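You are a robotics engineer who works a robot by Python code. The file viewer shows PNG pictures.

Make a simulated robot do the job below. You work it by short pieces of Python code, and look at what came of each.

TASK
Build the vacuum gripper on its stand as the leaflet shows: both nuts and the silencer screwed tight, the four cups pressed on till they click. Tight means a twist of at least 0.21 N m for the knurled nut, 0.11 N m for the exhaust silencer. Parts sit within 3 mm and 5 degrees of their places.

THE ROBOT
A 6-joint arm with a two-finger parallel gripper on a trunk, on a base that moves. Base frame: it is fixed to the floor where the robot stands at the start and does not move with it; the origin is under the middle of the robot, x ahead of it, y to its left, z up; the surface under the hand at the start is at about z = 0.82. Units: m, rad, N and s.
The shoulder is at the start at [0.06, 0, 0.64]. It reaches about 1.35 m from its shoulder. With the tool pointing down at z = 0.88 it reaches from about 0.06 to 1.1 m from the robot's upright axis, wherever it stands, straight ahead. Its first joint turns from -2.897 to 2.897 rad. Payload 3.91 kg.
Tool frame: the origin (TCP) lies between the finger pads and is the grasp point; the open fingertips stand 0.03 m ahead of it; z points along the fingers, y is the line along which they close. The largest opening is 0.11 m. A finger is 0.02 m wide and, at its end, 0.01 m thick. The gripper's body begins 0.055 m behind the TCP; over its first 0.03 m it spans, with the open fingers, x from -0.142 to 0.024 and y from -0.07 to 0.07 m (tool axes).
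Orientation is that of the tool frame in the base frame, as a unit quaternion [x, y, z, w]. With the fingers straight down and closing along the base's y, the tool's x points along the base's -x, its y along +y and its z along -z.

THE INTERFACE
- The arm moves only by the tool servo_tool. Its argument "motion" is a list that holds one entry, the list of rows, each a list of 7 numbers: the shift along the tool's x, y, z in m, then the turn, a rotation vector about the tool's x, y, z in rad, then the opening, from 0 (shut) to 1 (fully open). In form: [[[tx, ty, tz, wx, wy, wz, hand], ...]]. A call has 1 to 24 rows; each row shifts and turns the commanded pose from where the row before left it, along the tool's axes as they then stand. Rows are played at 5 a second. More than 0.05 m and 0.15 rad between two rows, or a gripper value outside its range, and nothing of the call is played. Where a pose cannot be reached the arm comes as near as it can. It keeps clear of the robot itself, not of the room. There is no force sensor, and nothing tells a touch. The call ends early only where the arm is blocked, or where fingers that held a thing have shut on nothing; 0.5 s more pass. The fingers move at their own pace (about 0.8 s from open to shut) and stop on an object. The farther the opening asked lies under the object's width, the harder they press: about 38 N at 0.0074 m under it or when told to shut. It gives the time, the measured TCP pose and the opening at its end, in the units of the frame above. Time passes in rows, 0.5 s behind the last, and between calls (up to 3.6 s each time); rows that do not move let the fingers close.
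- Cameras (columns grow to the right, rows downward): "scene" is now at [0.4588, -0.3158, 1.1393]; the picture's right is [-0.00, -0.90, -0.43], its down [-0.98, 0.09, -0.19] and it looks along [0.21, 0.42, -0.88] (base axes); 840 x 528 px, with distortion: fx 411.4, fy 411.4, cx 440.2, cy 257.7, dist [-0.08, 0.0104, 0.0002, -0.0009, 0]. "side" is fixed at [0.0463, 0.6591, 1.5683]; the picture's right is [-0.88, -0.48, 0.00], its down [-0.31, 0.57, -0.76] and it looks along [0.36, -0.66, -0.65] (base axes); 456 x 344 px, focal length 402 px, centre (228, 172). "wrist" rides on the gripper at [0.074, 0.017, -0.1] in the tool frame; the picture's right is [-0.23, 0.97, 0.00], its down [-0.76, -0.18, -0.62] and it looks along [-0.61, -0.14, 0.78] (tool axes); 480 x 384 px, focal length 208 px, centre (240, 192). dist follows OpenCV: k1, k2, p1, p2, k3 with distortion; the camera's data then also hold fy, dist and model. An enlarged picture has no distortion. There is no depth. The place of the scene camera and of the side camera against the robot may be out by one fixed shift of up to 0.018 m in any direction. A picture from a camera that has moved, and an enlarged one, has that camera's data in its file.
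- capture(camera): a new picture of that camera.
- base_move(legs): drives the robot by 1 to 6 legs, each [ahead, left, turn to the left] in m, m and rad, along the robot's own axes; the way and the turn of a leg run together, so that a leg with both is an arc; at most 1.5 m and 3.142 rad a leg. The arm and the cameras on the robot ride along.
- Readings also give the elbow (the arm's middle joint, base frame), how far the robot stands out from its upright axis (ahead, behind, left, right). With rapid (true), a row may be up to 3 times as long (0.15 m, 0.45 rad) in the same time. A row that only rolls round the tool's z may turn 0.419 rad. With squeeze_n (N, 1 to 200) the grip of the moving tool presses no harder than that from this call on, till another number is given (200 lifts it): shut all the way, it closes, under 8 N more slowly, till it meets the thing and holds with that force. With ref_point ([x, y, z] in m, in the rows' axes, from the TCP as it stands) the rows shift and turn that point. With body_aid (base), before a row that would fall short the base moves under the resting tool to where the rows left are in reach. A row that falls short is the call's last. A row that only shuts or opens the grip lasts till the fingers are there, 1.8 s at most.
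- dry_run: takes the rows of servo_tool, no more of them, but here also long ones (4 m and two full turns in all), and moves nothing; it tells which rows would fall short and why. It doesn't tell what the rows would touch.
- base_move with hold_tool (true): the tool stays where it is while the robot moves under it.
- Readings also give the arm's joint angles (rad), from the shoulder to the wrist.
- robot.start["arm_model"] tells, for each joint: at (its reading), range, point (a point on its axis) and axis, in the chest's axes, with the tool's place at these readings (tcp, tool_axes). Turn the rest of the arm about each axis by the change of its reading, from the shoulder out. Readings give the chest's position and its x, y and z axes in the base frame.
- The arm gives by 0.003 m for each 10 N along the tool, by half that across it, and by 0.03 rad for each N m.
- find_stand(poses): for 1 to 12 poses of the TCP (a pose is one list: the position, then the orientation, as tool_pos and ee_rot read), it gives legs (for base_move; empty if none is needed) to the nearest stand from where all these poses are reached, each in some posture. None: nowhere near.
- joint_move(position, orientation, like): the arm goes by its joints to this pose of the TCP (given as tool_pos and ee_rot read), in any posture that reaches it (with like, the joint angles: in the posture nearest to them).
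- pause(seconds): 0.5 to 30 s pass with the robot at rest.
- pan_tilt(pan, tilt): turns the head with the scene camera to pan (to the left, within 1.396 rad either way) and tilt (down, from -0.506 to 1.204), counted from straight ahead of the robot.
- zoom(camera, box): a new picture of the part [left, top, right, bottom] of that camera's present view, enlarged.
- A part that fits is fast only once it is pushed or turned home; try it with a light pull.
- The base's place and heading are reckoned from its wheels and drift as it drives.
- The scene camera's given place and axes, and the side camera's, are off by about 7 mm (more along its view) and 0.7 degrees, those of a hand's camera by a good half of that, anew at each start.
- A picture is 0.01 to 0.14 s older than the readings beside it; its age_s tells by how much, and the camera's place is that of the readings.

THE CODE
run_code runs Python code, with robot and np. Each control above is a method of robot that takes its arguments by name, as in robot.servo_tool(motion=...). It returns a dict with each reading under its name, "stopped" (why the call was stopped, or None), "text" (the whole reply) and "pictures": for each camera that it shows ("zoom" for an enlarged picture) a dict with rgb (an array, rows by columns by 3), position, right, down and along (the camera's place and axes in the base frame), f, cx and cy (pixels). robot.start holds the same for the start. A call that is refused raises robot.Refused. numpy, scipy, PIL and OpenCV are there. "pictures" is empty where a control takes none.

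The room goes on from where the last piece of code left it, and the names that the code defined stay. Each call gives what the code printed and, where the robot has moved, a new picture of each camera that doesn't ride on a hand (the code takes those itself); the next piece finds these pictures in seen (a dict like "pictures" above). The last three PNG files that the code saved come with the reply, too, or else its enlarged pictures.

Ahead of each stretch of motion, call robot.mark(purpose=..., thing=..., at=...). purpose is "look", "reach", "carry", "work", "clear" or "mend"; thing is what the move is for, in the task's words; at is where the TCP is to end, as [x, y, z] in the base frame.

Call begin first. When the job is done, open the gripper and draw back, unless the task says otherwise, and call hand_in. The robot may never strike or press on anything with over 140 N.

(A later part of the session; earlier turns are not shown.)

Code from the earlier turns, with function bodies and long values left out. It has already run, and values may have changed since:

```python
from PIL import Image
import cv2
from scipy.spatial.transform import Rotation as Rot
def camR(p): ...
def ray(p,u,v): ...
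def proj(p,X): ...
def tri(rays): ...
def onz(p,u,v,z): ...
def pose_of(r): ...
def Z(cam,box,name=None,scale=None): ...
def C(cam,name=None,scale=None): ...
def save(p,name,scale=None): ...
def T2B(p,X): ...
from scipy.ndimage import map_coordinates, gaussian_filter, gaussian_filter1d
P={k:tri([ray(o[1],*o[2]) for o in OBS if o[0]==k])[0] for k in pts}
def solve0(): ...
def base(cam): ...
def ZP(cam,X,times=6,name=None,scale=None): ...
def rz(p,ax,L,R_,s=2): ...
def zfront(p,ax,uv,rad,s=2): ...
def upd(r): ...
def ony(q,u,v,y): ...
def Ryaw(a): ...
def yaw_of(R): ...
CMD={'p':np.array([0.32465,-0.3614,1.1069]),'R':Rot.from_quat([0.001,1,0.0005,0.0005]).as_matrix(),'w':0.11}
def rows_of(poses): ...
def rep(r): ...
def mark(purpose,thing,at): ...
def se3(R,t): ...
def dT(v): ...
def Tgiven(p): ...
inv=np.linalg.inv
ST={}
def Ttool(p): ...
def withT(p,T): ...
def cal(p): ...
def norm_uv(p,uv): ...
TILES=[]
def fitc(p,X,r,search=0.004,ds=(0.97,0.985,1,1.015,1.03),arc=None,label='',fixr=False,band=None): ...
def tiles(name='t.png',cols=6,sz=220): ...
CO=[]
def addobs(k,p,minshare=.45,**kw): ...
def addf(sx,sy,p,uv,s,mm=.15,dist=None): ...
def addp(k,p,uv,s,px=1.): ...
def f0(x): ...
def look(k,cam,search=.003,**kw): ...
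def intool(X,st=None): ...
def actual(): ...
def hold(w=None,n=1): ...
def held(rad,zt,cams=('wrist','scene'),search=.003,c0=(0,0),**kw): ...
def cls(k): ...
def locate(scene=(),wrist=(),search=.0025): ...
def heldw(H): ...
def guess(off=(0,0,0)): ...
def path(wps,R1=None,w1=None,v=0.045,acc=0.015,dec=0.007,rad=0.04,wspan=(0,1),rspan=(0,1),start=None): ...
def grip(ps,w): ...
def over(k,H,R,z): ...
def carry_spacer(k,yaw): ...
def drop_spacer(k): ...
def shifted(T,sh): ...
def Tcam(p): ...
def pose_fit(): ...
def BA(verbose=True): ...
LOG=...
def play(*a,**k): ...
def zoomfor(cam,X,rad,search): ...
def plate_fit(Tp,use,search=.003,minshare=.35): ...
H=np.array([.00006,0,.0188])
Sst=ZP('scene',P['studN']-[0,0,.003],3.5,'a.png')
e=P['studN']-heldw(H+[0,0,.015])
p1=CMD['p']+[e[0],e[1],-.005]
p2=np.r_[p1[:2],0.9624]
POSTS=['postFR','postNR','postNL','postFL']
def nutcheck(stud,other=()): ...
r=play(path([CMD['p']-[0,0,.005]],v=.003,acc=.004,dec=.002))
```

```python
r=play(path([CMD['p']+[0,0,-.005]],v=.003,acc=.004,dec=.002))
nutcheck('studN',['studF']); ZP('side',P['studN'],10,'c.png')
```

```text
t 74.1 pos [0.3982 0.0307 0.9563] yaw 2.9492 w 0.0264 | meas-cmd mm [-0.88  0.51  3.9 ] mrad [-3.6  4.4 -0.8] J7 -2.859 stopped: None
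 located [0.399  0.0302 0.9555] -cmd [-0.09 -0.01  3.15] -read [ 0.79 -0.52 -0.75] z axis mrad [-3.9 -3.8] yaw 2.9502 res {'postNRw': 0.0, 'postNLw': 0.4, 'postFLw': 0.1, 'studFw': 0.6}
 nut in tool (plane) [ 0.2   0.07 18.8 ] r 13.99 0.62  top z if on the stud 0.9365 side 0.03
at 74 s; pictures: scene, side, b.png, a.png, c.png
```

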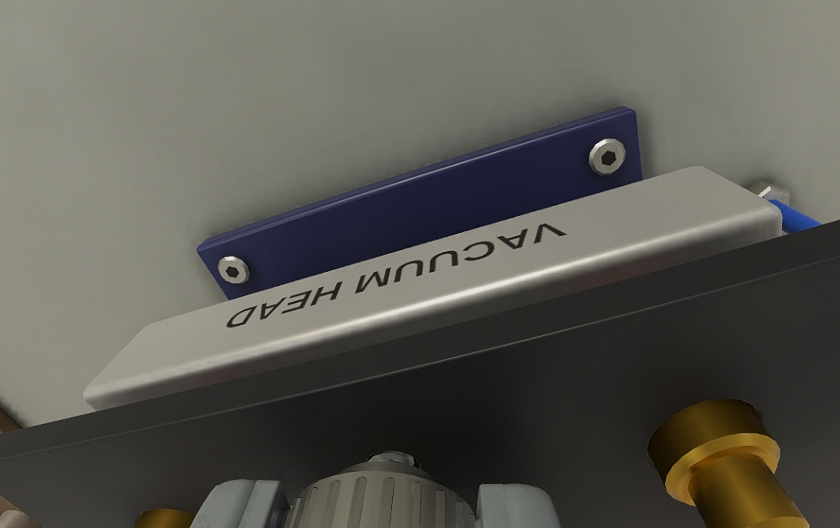

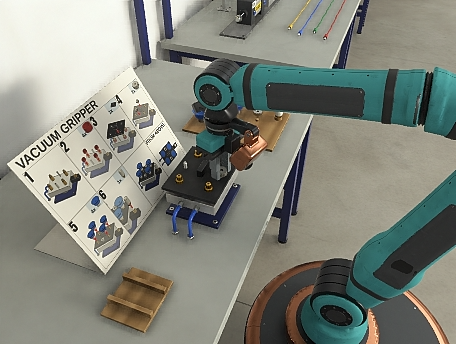

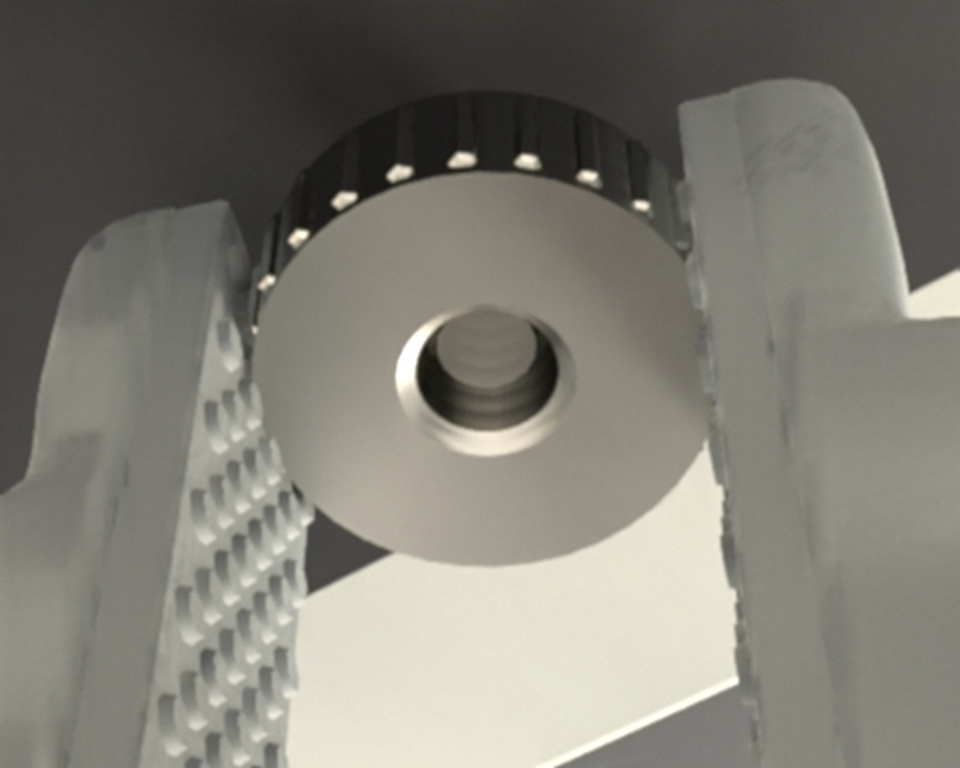

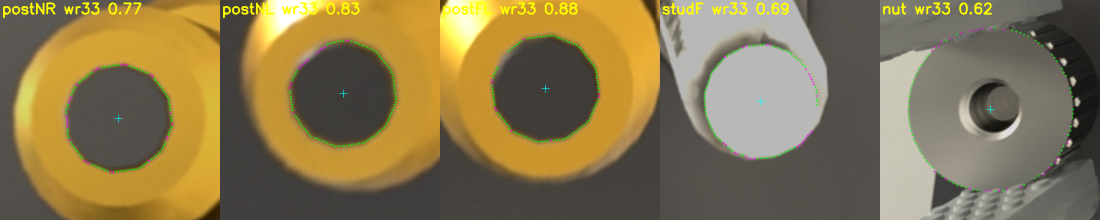

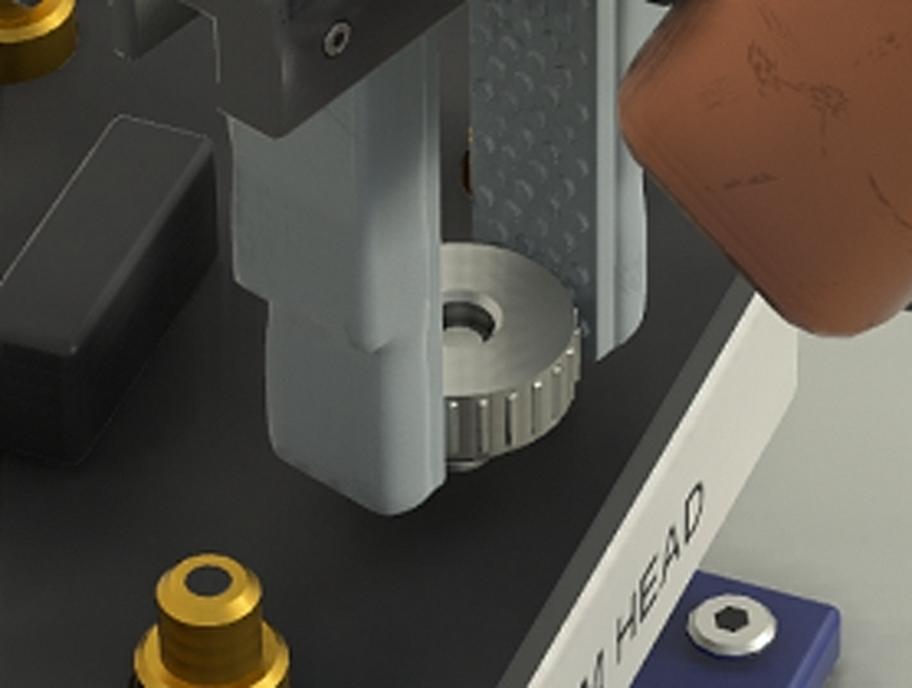

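```python
def roll(ang,dz=0.,w=None,step=0.40,start=None):
    """turn about the tool's z by ang (positive: clockwise seen from above), easing in and out"""
    p,R,w0=(CMD['p'],CMD['R'],CMD['w']) if start is None else start
    n=max(1,int(np.ceil(abs(ang)/step+1-1e-6))) if abs(ang)>step*.6 else 1
    wt=np.ones(n); wt[0]=wt[-1]=.5; f=np.cumsum(wt)/wt.sum()
    return [(p+[0,0,dz*x],R@Rot.from_rotvec([0,0,ang*x]).as_matrix(),w0 if w is None else w) for x in f]
mark('work','knurled nut',np.r_[P['studN'][:2],.9505])
r=play(roll(2.82))
nutcheck('studN',['studF','port']); ZP('side',P['studN'],10,'c.png')
```

```text
t 76.4 pos [0.3985 0.0289 0.9546] yaw 0.1341 w 0.0266 | meas-cmd mm [-0.58 -1.29  2.2 ] mrad [ 2.3 -3.9  4.1] J7 -0.049 stopped: None
 located [0.3989 0.03   0.9546] -cmd [-0.2  -0.22  2.23] -read [0.38 1.07 0.03] z axis mrad [4.4 2.4] yaw 0.1377 res {'postNRw': 0.4, 'postNLw': 0.4, 'portw': 0.4}
 nut in tool (plane) [-0.11  0.04 18.8 ] r 14.05 0.55  top z if on the stud 0.9360 side 0.04
at 76 s; pictures: scene, side, b.png, a.png, c.png
```

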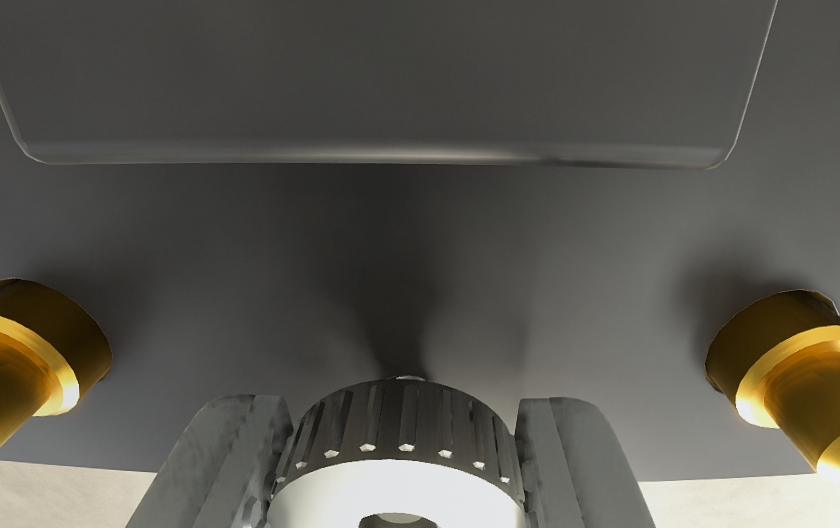

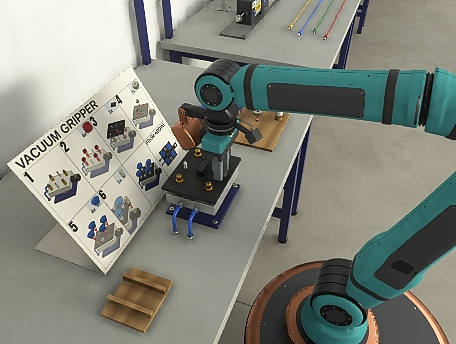

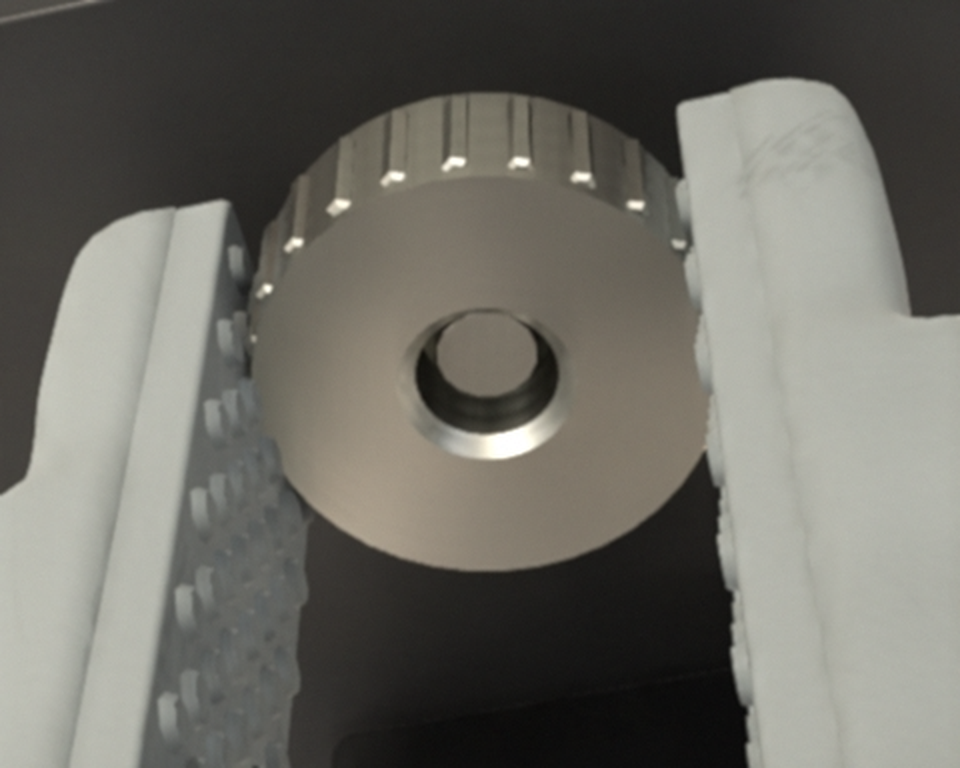

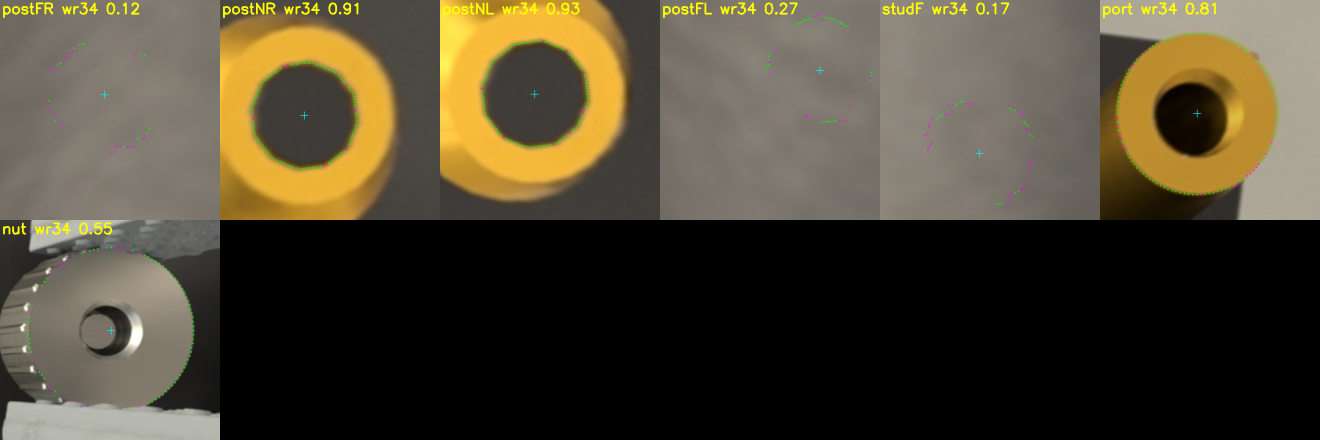

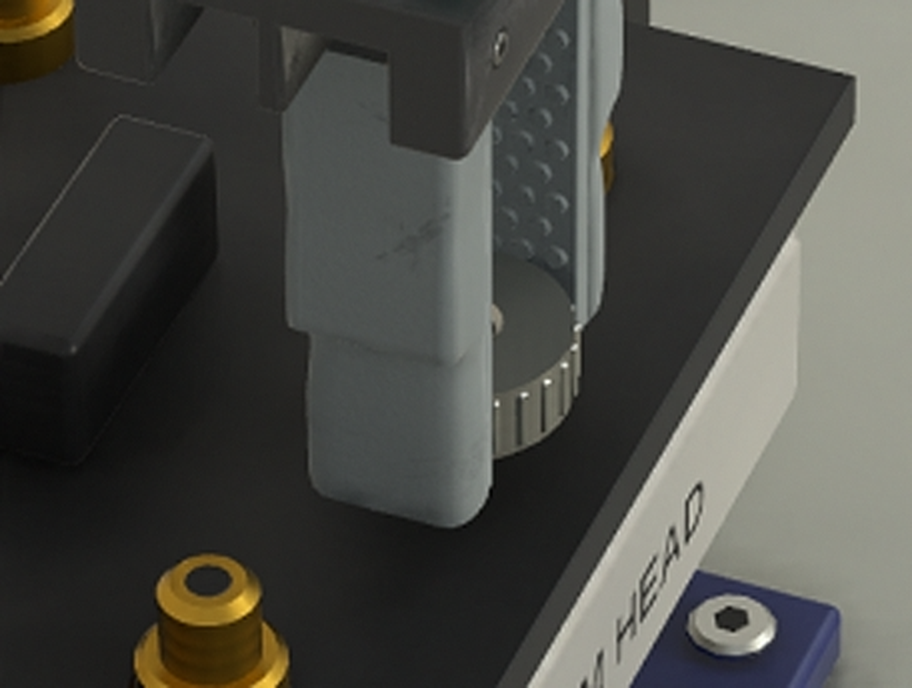

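```python
try: r=play(roll(2.95,dz=-.0003))
except robot.Refused as e: print('refused',e); r=play(roll(2.95))
nutcheck('studN',['studF','port']); ZP('side',P['studN'],10,'c.png')
```

```text
t 78.8 pos [0.3994 0.0296 0.9535] yaw -2.8182 w 0.0264 | meas-cmd mm [ 0.32 -0.59  1.4 ] mrad [-4.3  1.3  1.8] J7 2.908 stopped: None
 located [0.399  0.0303 0.9537] -cmd [-0.04  0.07  1.61] -read [-0.36  0.66  0.21] z axis mrad [ 0.  -5.4] yaw -2.8138 res {'postFRw': 0.5, 'postNRw': 0.2, 'postNLw': 0.2, 'postFLw': 0.2, 'portw': 0.5}
 nut in tool (plane) [-0.42  0.01 18.8 ] r 14.07 0.67  top z if on the stud 0.9353 side 0.00
at 79 s; pictures: scene, side, b.png, a.png, c.png
```

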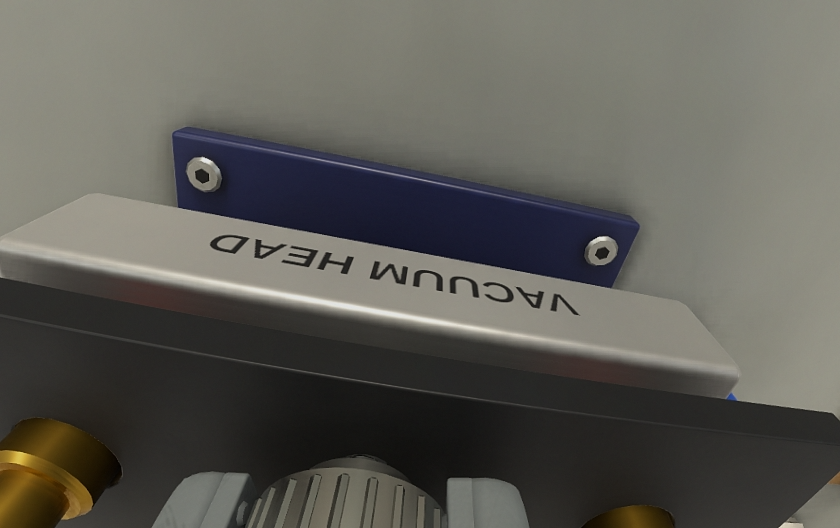

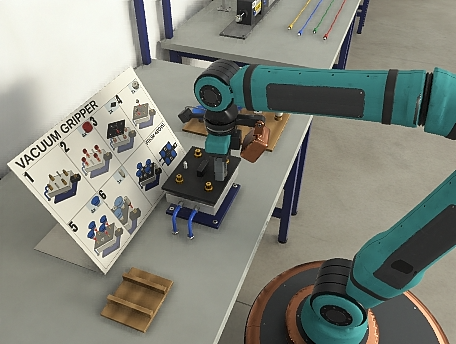

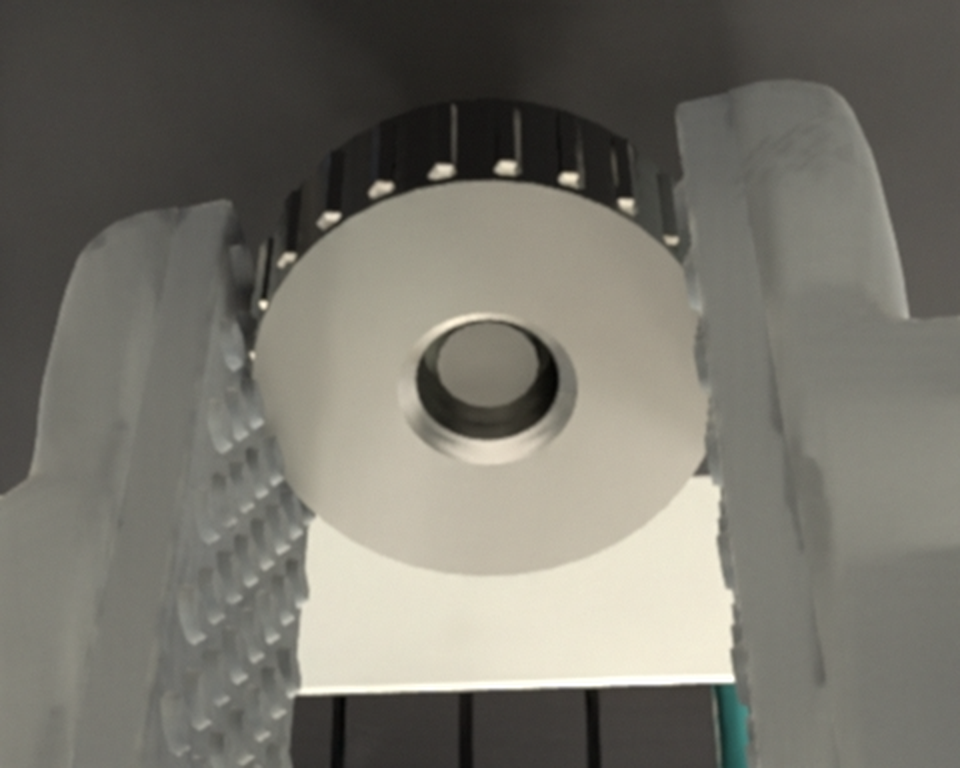

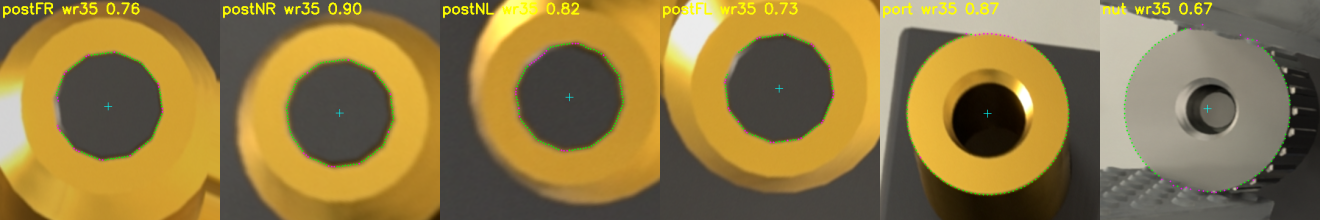

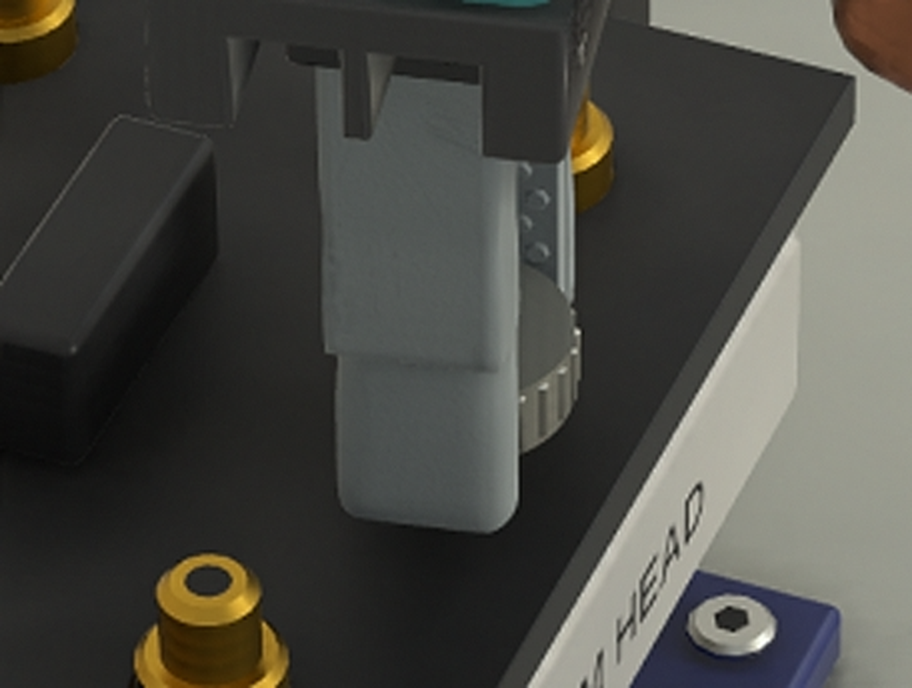

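```python
def nutcheck(stud,other=('studF','studN','port'),ztop=None,name='b.png'):
    guess(); locate([],POSTS+[k for k in other if k!=stud]); TILES.clear()
    b=base('wrist'); T=Ttool(b); X=np.r_[P[stud][:2],NZ if ztop is None else ztop]; p=Z('wrist',[198,138,278,202],name); o=fitc(p,X,.014,search=.002,label='nut')
    c=Tcam(p)[:3,3]
    def zz(o): d=o[0]-c; t=((P[stud][:2]-c[:2])@d[:2])/(d[:2]@d[:2]); return (c+t*d)[2]
    o2=fitc(p,P[stud],.003,search=.0006,ds=(1,),label='stud'); z=zz(o)
    print(' nut top %.5f (share %.2f), in tool z %.2f'%(z,o[2],(T[2,3]-z)*1e3), '' if o2 is None else 'stud top %.5f (share %.2f r %.2f)'%(zz(o2),o2[2],o2[1]*1e3), 'yaw lag mrad %.1f'%(Rot.from_matrix(T[:3,:3]@CMD['R'].T).as_rotvec()[2]*1e3))
    tiles('a.png',6); return z
def regrip(ang,z,wopen=.036,**kw):
    ps=hold(wopen); ps+=roll(-ang,dz=z-CMD['p'][2],start=ps[-1],step=.415); return play(grip(ps,0.),**kw)
LEAD=.00125; NZ=0.9353
regrip(5.8,NZ+.0187)
r=play(roll(5.8,dz=-LEAD*5.8/6.283-.0003,step=.415)); NZ-=.00115
NZ=nutcheck('studN')
```

```text
t 83.2 pos [0.3985 0.0294 0.9538] yaw 2.9815 w 0.0265 | meas-cmd mm [-0.58 -0.79 -0.2 ] mrad [0.2 2.  1.5] J7 -2.896 stopped: None
t 86.8 pos [0.3997 0.0294 0.9521] yaw -2.8241 w 0.0263 | meas-cmd mm [ 0.62 -0.79 -0.45] mrad [-5.9 -1.  -4.1] J7 2.916 stopped: None
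 located [0.3984 0.0301 0.9522] -cmd [-0.65 -0.11 -0.32] -read [-1.28  0.69  0.13] z axis mrad [ 0.6 -6.2] yaw -2.8199 res {'postFRw': 0.5, 'postNRw': 0.2, 'postNLw': 0.3, 'postFLw': 0.2, 'portw': 0.3}
 nut top 0.93414 (share 0.65), in tool z 18.09 stud top 0.93257 (share 0.93 r 3.05) yaw lag mrad 0.1
at 87 s; pictures: scene, side, b.png, a.png
```

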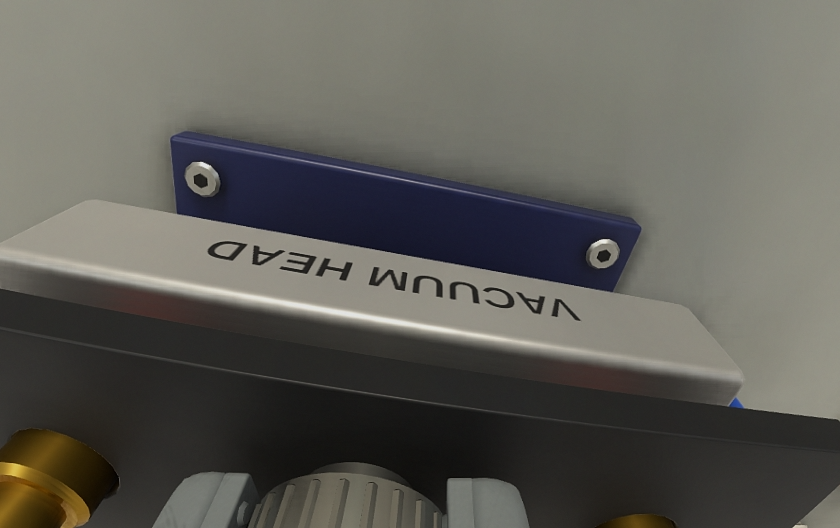

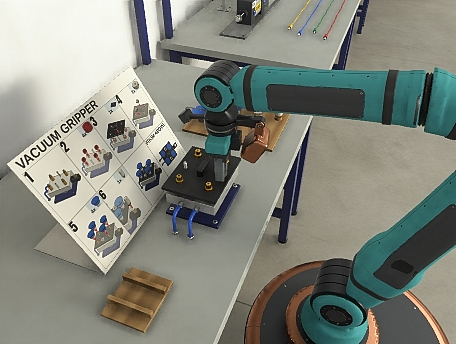

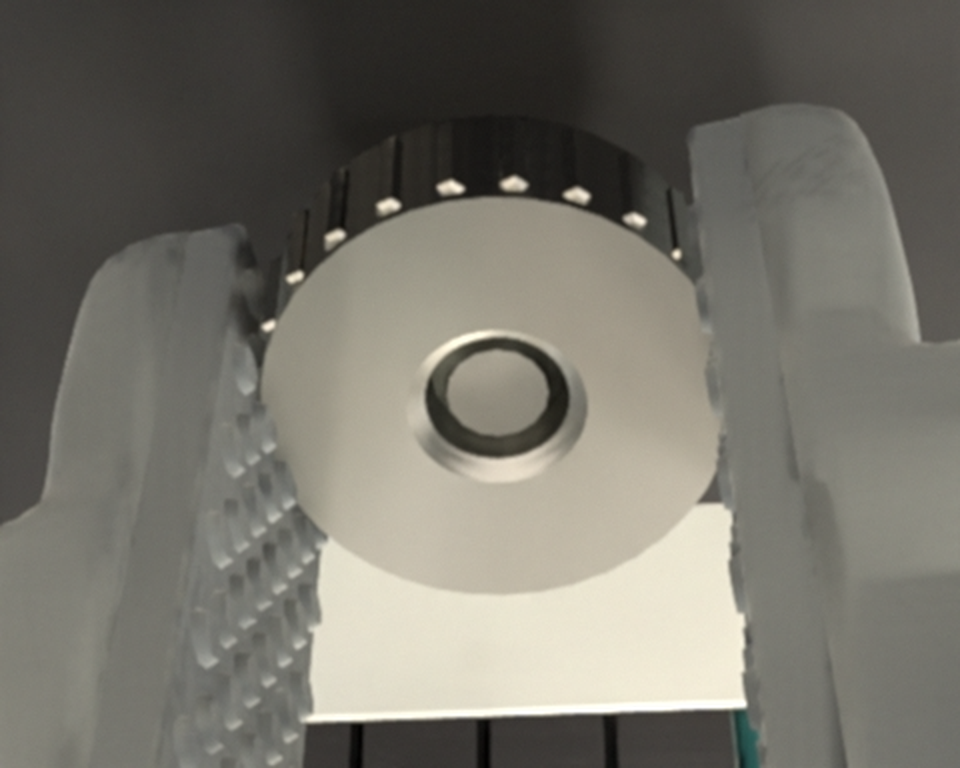

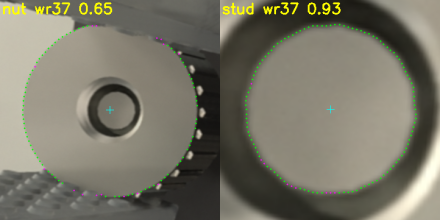

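```python
X=np.r_[P['studN'][:2],NZ-.015]
p=ZP('scene',X+[-.006,0,0],5); q=cal(p)
im=cv2.resize(np.clip(255*(p['rgb']/160.)**.7,0,255).astype(np.uint8),None,fx=1.5,fy=1.5,interpolation=cv2.INTER_CUBIC)
def drawc(im,q,X,r,s,col,n=90):
    th=np.linspace(0,2*np.pi,n,endpoint=False); uv=proj(q,X+np.c_[r*np.cos(th),r*np.sin(th),0*th])*s
    for u,v in uv: cv2.circle(im,(int(round(u)),int(round(v))),1,col,-1)
drawc(im,q,X,.009,1.5,(0,255,0)); drawc(im,q,np.r_[X[:2],NZ-.010],.014,1.5,(255,0,0)); Image.fromarray(im).save('a.png')
q=cal(Sst); im=cv2.resize(Sst['rgb'],None,fx=1.5,fy=1.5); T=ST[30]
drawc(im,q,(T@[0,0,.0338,1])[:3],.009,1.5,(0,255,0)); drawc(im,q,(T@[0,0,.0288,1])[:3],.014,1.5,(255,0,0)); drawc(im,q,np.r_[X[:2],.9167],.005,1.5,(0,255,255)); Image.fromarray(im).save('b.png')
print(P['n1'],P['r1'])
```

```text
[ 0.4465 -0.3093  0.8446] [ 0.4894 -0.2498  0.8436]
at 87 s; pictures: a.png, b.png
```

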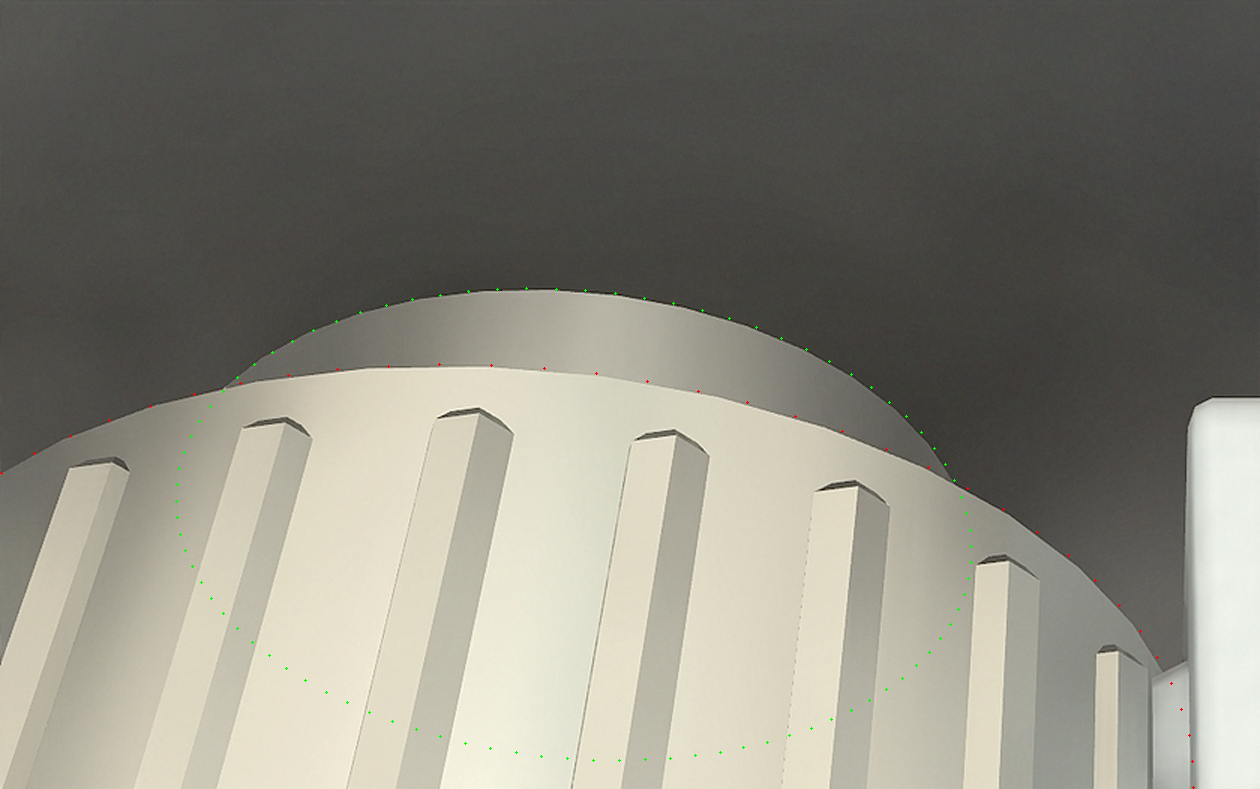

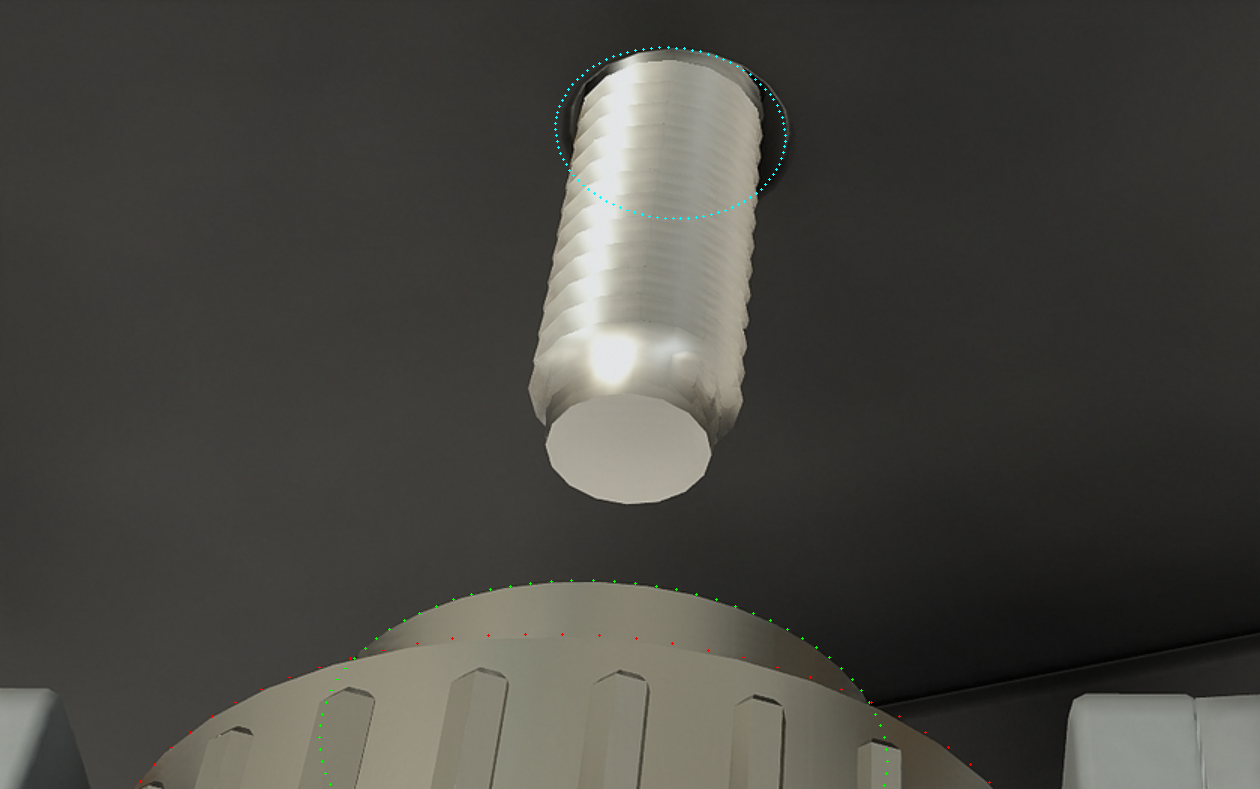

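```python
CMD['p']=CMD['p']+[-.0004,-.0001,-.0002]
def regrip(ang,z,xy,wopen=.036,**kw):
    ps=hold(wopen); rs=roll(-ang,dz=z-CMD['p'][2],start=ps[-1],step=.415); d=np.r_[np.array(xy)-CMD['p'][:2],0]
    ps+=[(p+d*min(1,(i+1)/3),R,w) for i,(p,R,w) in enumerate(rs)]; return play(grip(ps,0.),**kw)
for i in range(2):
    regrip(5.8,NZ+.0187,P['studN'][:2])
    if i==1: nutcheck('studN',name='c.png')
    r=play(roll(5.8,dz=-LEAD*5.8/6.283-.0001,step=.415)); NZ-=.00115
    NZ=nutcheck('studN')
```

```text
t 90.9 pos [0.3987 0.0303 0.9519] yaw 2.9854 w 0.0264 | meas-cmd mm [-0.22  0.26 -0.94] mrad [6.1 1.5 5.4] J7 -2.899 stopped: None
t 94.5 pos [0.3984 0.0302 0.951 ] yaw -2.8222 w 0.0263 | meas-cmd mm [-0.52  0.16 -0.58] mrad [-1.7 -2.3 -2.1] J7 2.909 stopped: None
 located [0.3988 0.0301 0.9501] -cmd [-0.08  0.07 -1.5 ] -read [ 0.44 -0.09 -0.92] z axis mrad [ 2.4 -2. ] yaw -2.8205 res {'postFRw': 0.3, 'postNRw': 0.2, 'postNLw': 0.3, 'postFLw': 0.2, 'portw': 0.3}
 nut top 0.93301 (share 0.67), in tool z 17.07 stud top 0.93261 (share 0.98 r 3.06) yaw lag mrad -0.5
t 98.8 pos [0.3983 0.0302 0.9506] yaw 2.9795 w 0.0264 | meas-cmd mm [-0.62  0.16 -1.11] mrad [-2.2 -1.8 -0.5] J7 -2.89 stopped: None
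 located [0.3987 0.0301 0.9496] -cmd [-0.19  0.09 -2.08] -read [ 0.43 -0.06 -0.97] z axis mrad [ 1.1 -1.9] yaw 2.9789 res {'postNRw': 0.1, 'postNLw': 0.5, 'postFLw': 0.2, 'studFw': 0.3}
 nut top 0.93301 (share 0.58), in tool z 16.62 stud top 0.93257 (share 0.97 r 3.04) yaw lag mrad -1.1
t 102.4 pos [0.3998 0.0291 0.9493] yaw -2.8182 w 0.0263 | meas-cmd mm [ 0.88 -0.94 -1.16] mrad [-3.9 -0.6  1.8] J7 2.908 stopped: None
 located [0.399  0.0302 0.9485] -cmd [ 0.1   0.14 -1.94] -read [-0.78  1.09 -0.78] z axis mrad [ 0.6 -3.3] yaw -2.8166 res {'postFRw': 0.3, 'postNRw': 0.2, 'postNLw': 0.4, 'postFLw': 0.2, 'portw': 0.3}
 nut top 0.93187 (share 0.71), in tool z 16.64 stud top 0.93260 (share 0.71 r 3.04) yaw lag mrad 3.4
at 102 s; pictures: scene, side, c.png, b.png, a.png
```

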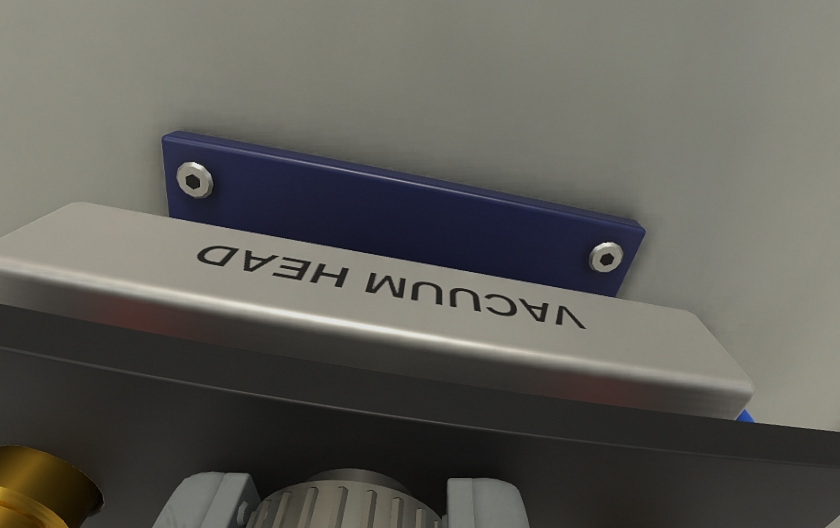

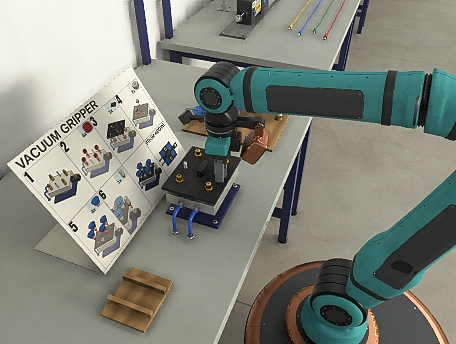

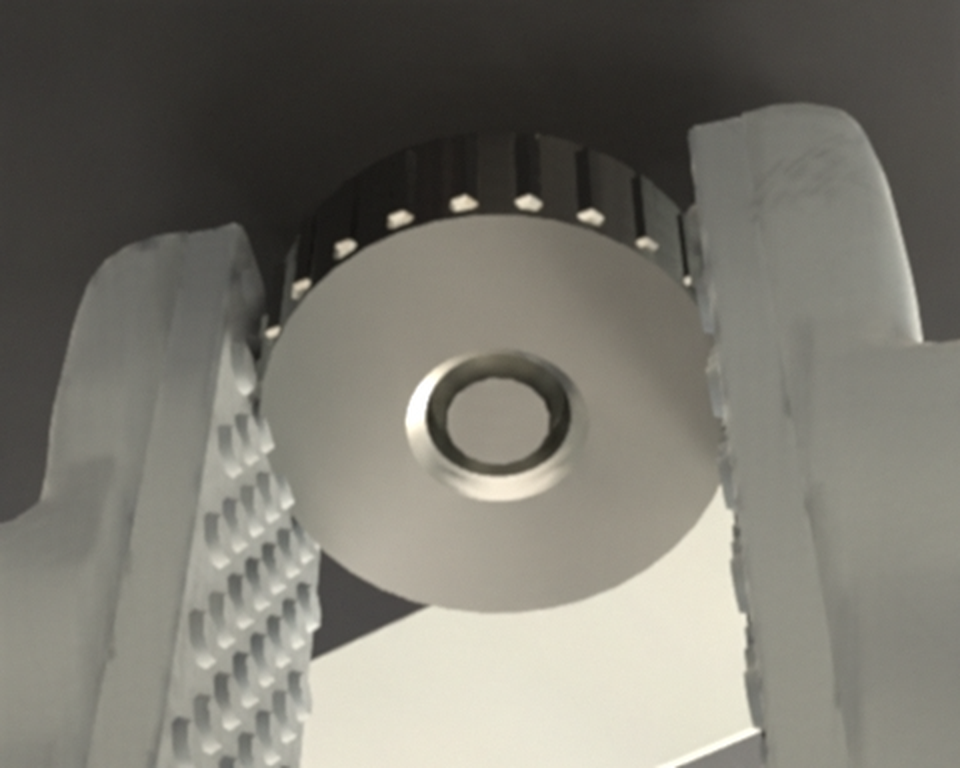

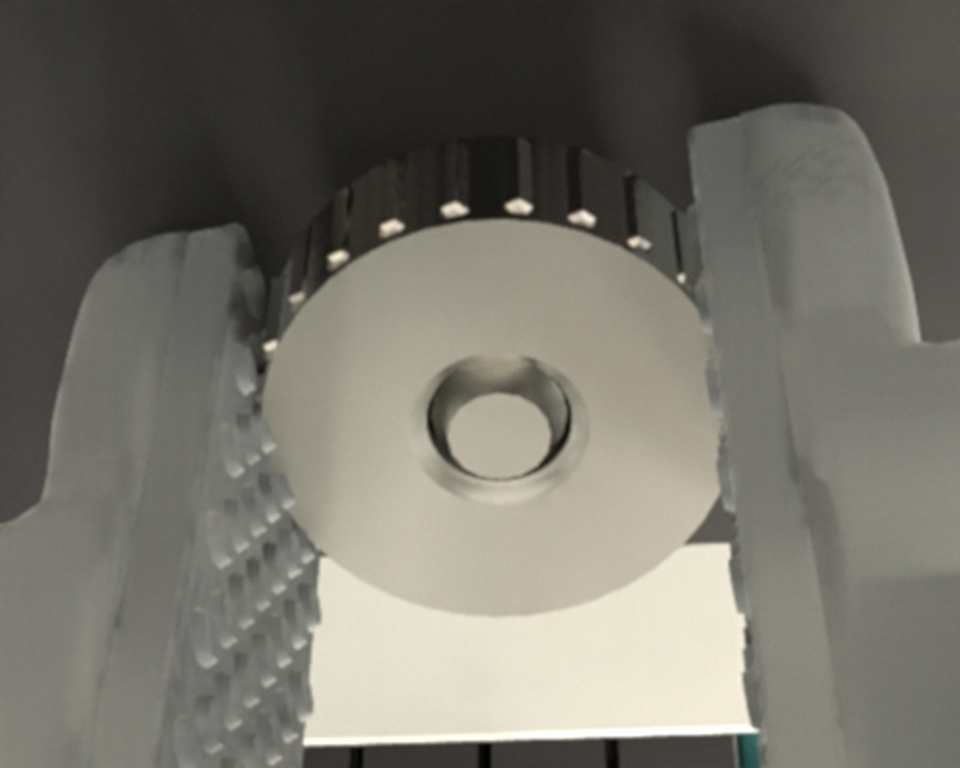

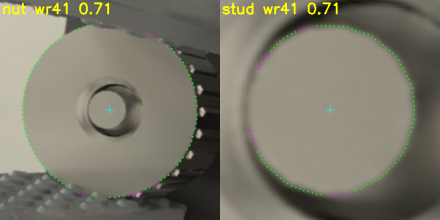

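```python
def knurl(stud,ztop):
    p=Z('wrist',[198,138,278,202]); q=cal(p); X=np.r_[P[stud][:2],ztop-.0008]; a0=np.arctan2(*(q['position']-X)[[1,0]])
    th=a0+np.linspace(-np.pi/4,np.pi/4,400,endpoint=False); g=p['rgb'].astype(float).mean(2); s=0
    for rr in (.0142,.0144):
        uv=proj(q,X+np.c_[rr*np.cos(th),rr*np.sin(th),0*th])-.5; s=s+map_coordinates(g,[uv[:,1],uv[:,0]],order=1)
    s=(s-s.mean())*np.hanning(400); c=(s*np.exp(1j*24*th)).sum(); ph=np.angle(c)/24; per=2*np.pi/24
    print(' knurl phase: world %.3f, in hand %.3f (of %.3f)'%(ph%per,(ph-yaw_of(Ttool(p)))%per,per)); return ph
knurl('studN',NZ)
CMD['p']=CMD['p']+[0,0,-.0019]
regrip(5.8,NZ+.0187,P['studN'][:2]); NZ=nutcheck('studN',name='c.png'); knurl('studN',NZ)
r=play(roll(1.5,dz=-.0003)); NZ=nutcheck('studN'); knurl('studN',NZ)
```

```text
knurl phase: world 0.014, in hand 0.212 (of 0.262)
t 106.8 pos [0.3997 0.0295 0.9507] yaw 2.9775 w 0.0263 | meas-cmd mm [ 0.78 -0.54  0.13] mrad [ 0.2  2.  -2.5] J7 -2.887 stopped: None
 located [0.3994 0.03   0.9505] -cmd [ 0.51 -0.   -0.1 ] -read [-0.27  0.54 -0.23] z axis mrad [-1.3 -1.1] yaw 2.9781 res {'postNRw': 0.3, 'postNLw': 0.4, 'postFLw': 0.1, 'studFw': 0.5}
 nut top 0.93190 (share 0.56), in tool z 18.57 stud top 0.93265 (share 0.62 r 3.05) yaw lag mrad -1.9
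 knurl phase: world 0.031, in hand 0.195 (of 0.262)
t 108.4 pos [0.3993 0.0292 0.9504] yaw 1.4774 w 0.0263 | meas-cmd mm [ 0.38 -0.84  0.13] mrad [-1.3  1.5 -2.6] J7 -1.389 stopped: None
 located [0.399  0.0298 0.9502] -cmd [ 0.06 -0.27 -0.1 ] -read [-0.32  0.57 -0.23] z axis mrad [-1.9 -1. ] yaw 1.4810 res {'postFRw': 0.3, 'postNRw': 0.5, 'postNLw': 0.6, 'studFw': 0.6}
 nut top 0.93171 (share 0.58), in tool z 18.46 stud top 0.93266 (share 0.71 r 3.03) yaw lag mrad 1.0
 knurl phase: world 0.122, in hand 0.212 (of 0.262)
at 108 s; pictures: scene, side, c.png, b.png, a.png
```

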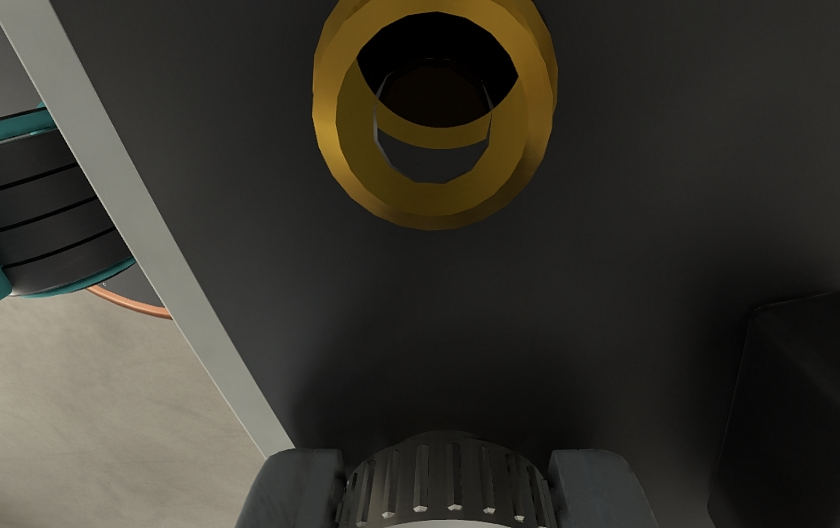

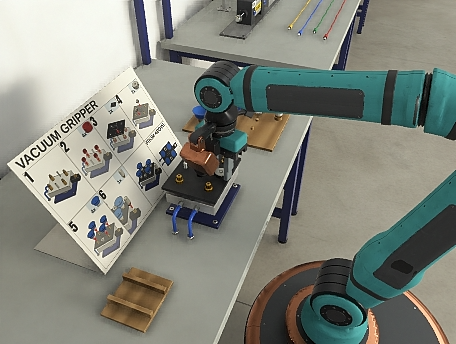

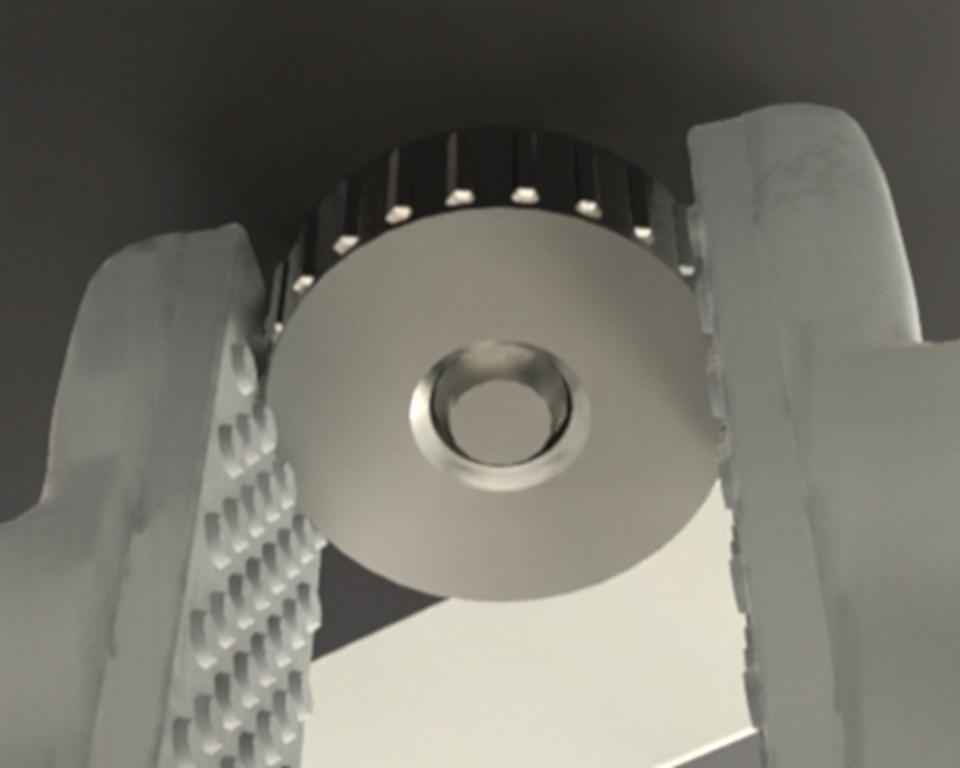

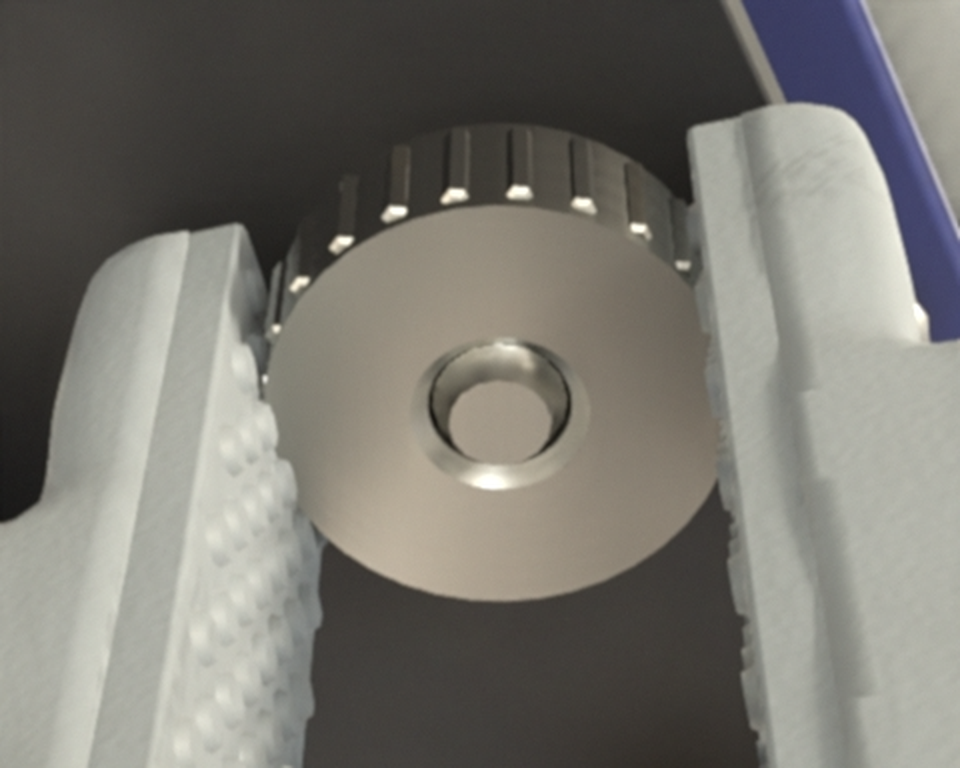

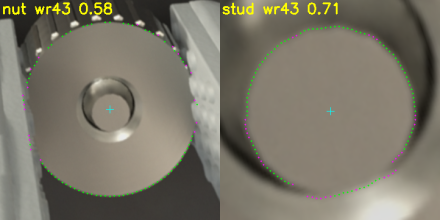

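```python
r=play(roll(.39)); NZ=nutcheck('studN'); knurl('studN',NZ)
```

```text
t 109.2 pos [0.3992 0.0292 0.9503] yaw 1.0884 w 0.0263 | meas-cmd mm [ 0.28 -0.84  0.03] mrad [-0.  -0.  -1.6] J7 -1.0 stopped: None
 located [0.399  0.0298 0.9498] -cmd [ 0.1  -0.22 -0.46] -read [-0.19  0.62 -0.49] z axis mrad [-0.  -0.6] yaw 1.0924 res {'postFRw': 0.6, 'postNRw': 0.4, 'portw': 0.3}
 nut top 0.93159 (share 0.55), in tool z 18.22 stud top 0.93256 (share 0.67 r 3.01) yaw lag mrad 2.4
 knurl phase: world 0.003, in hand 0.220 (of 0.262)
at 109 s; pictures: scene, side, b.png, a.png
```

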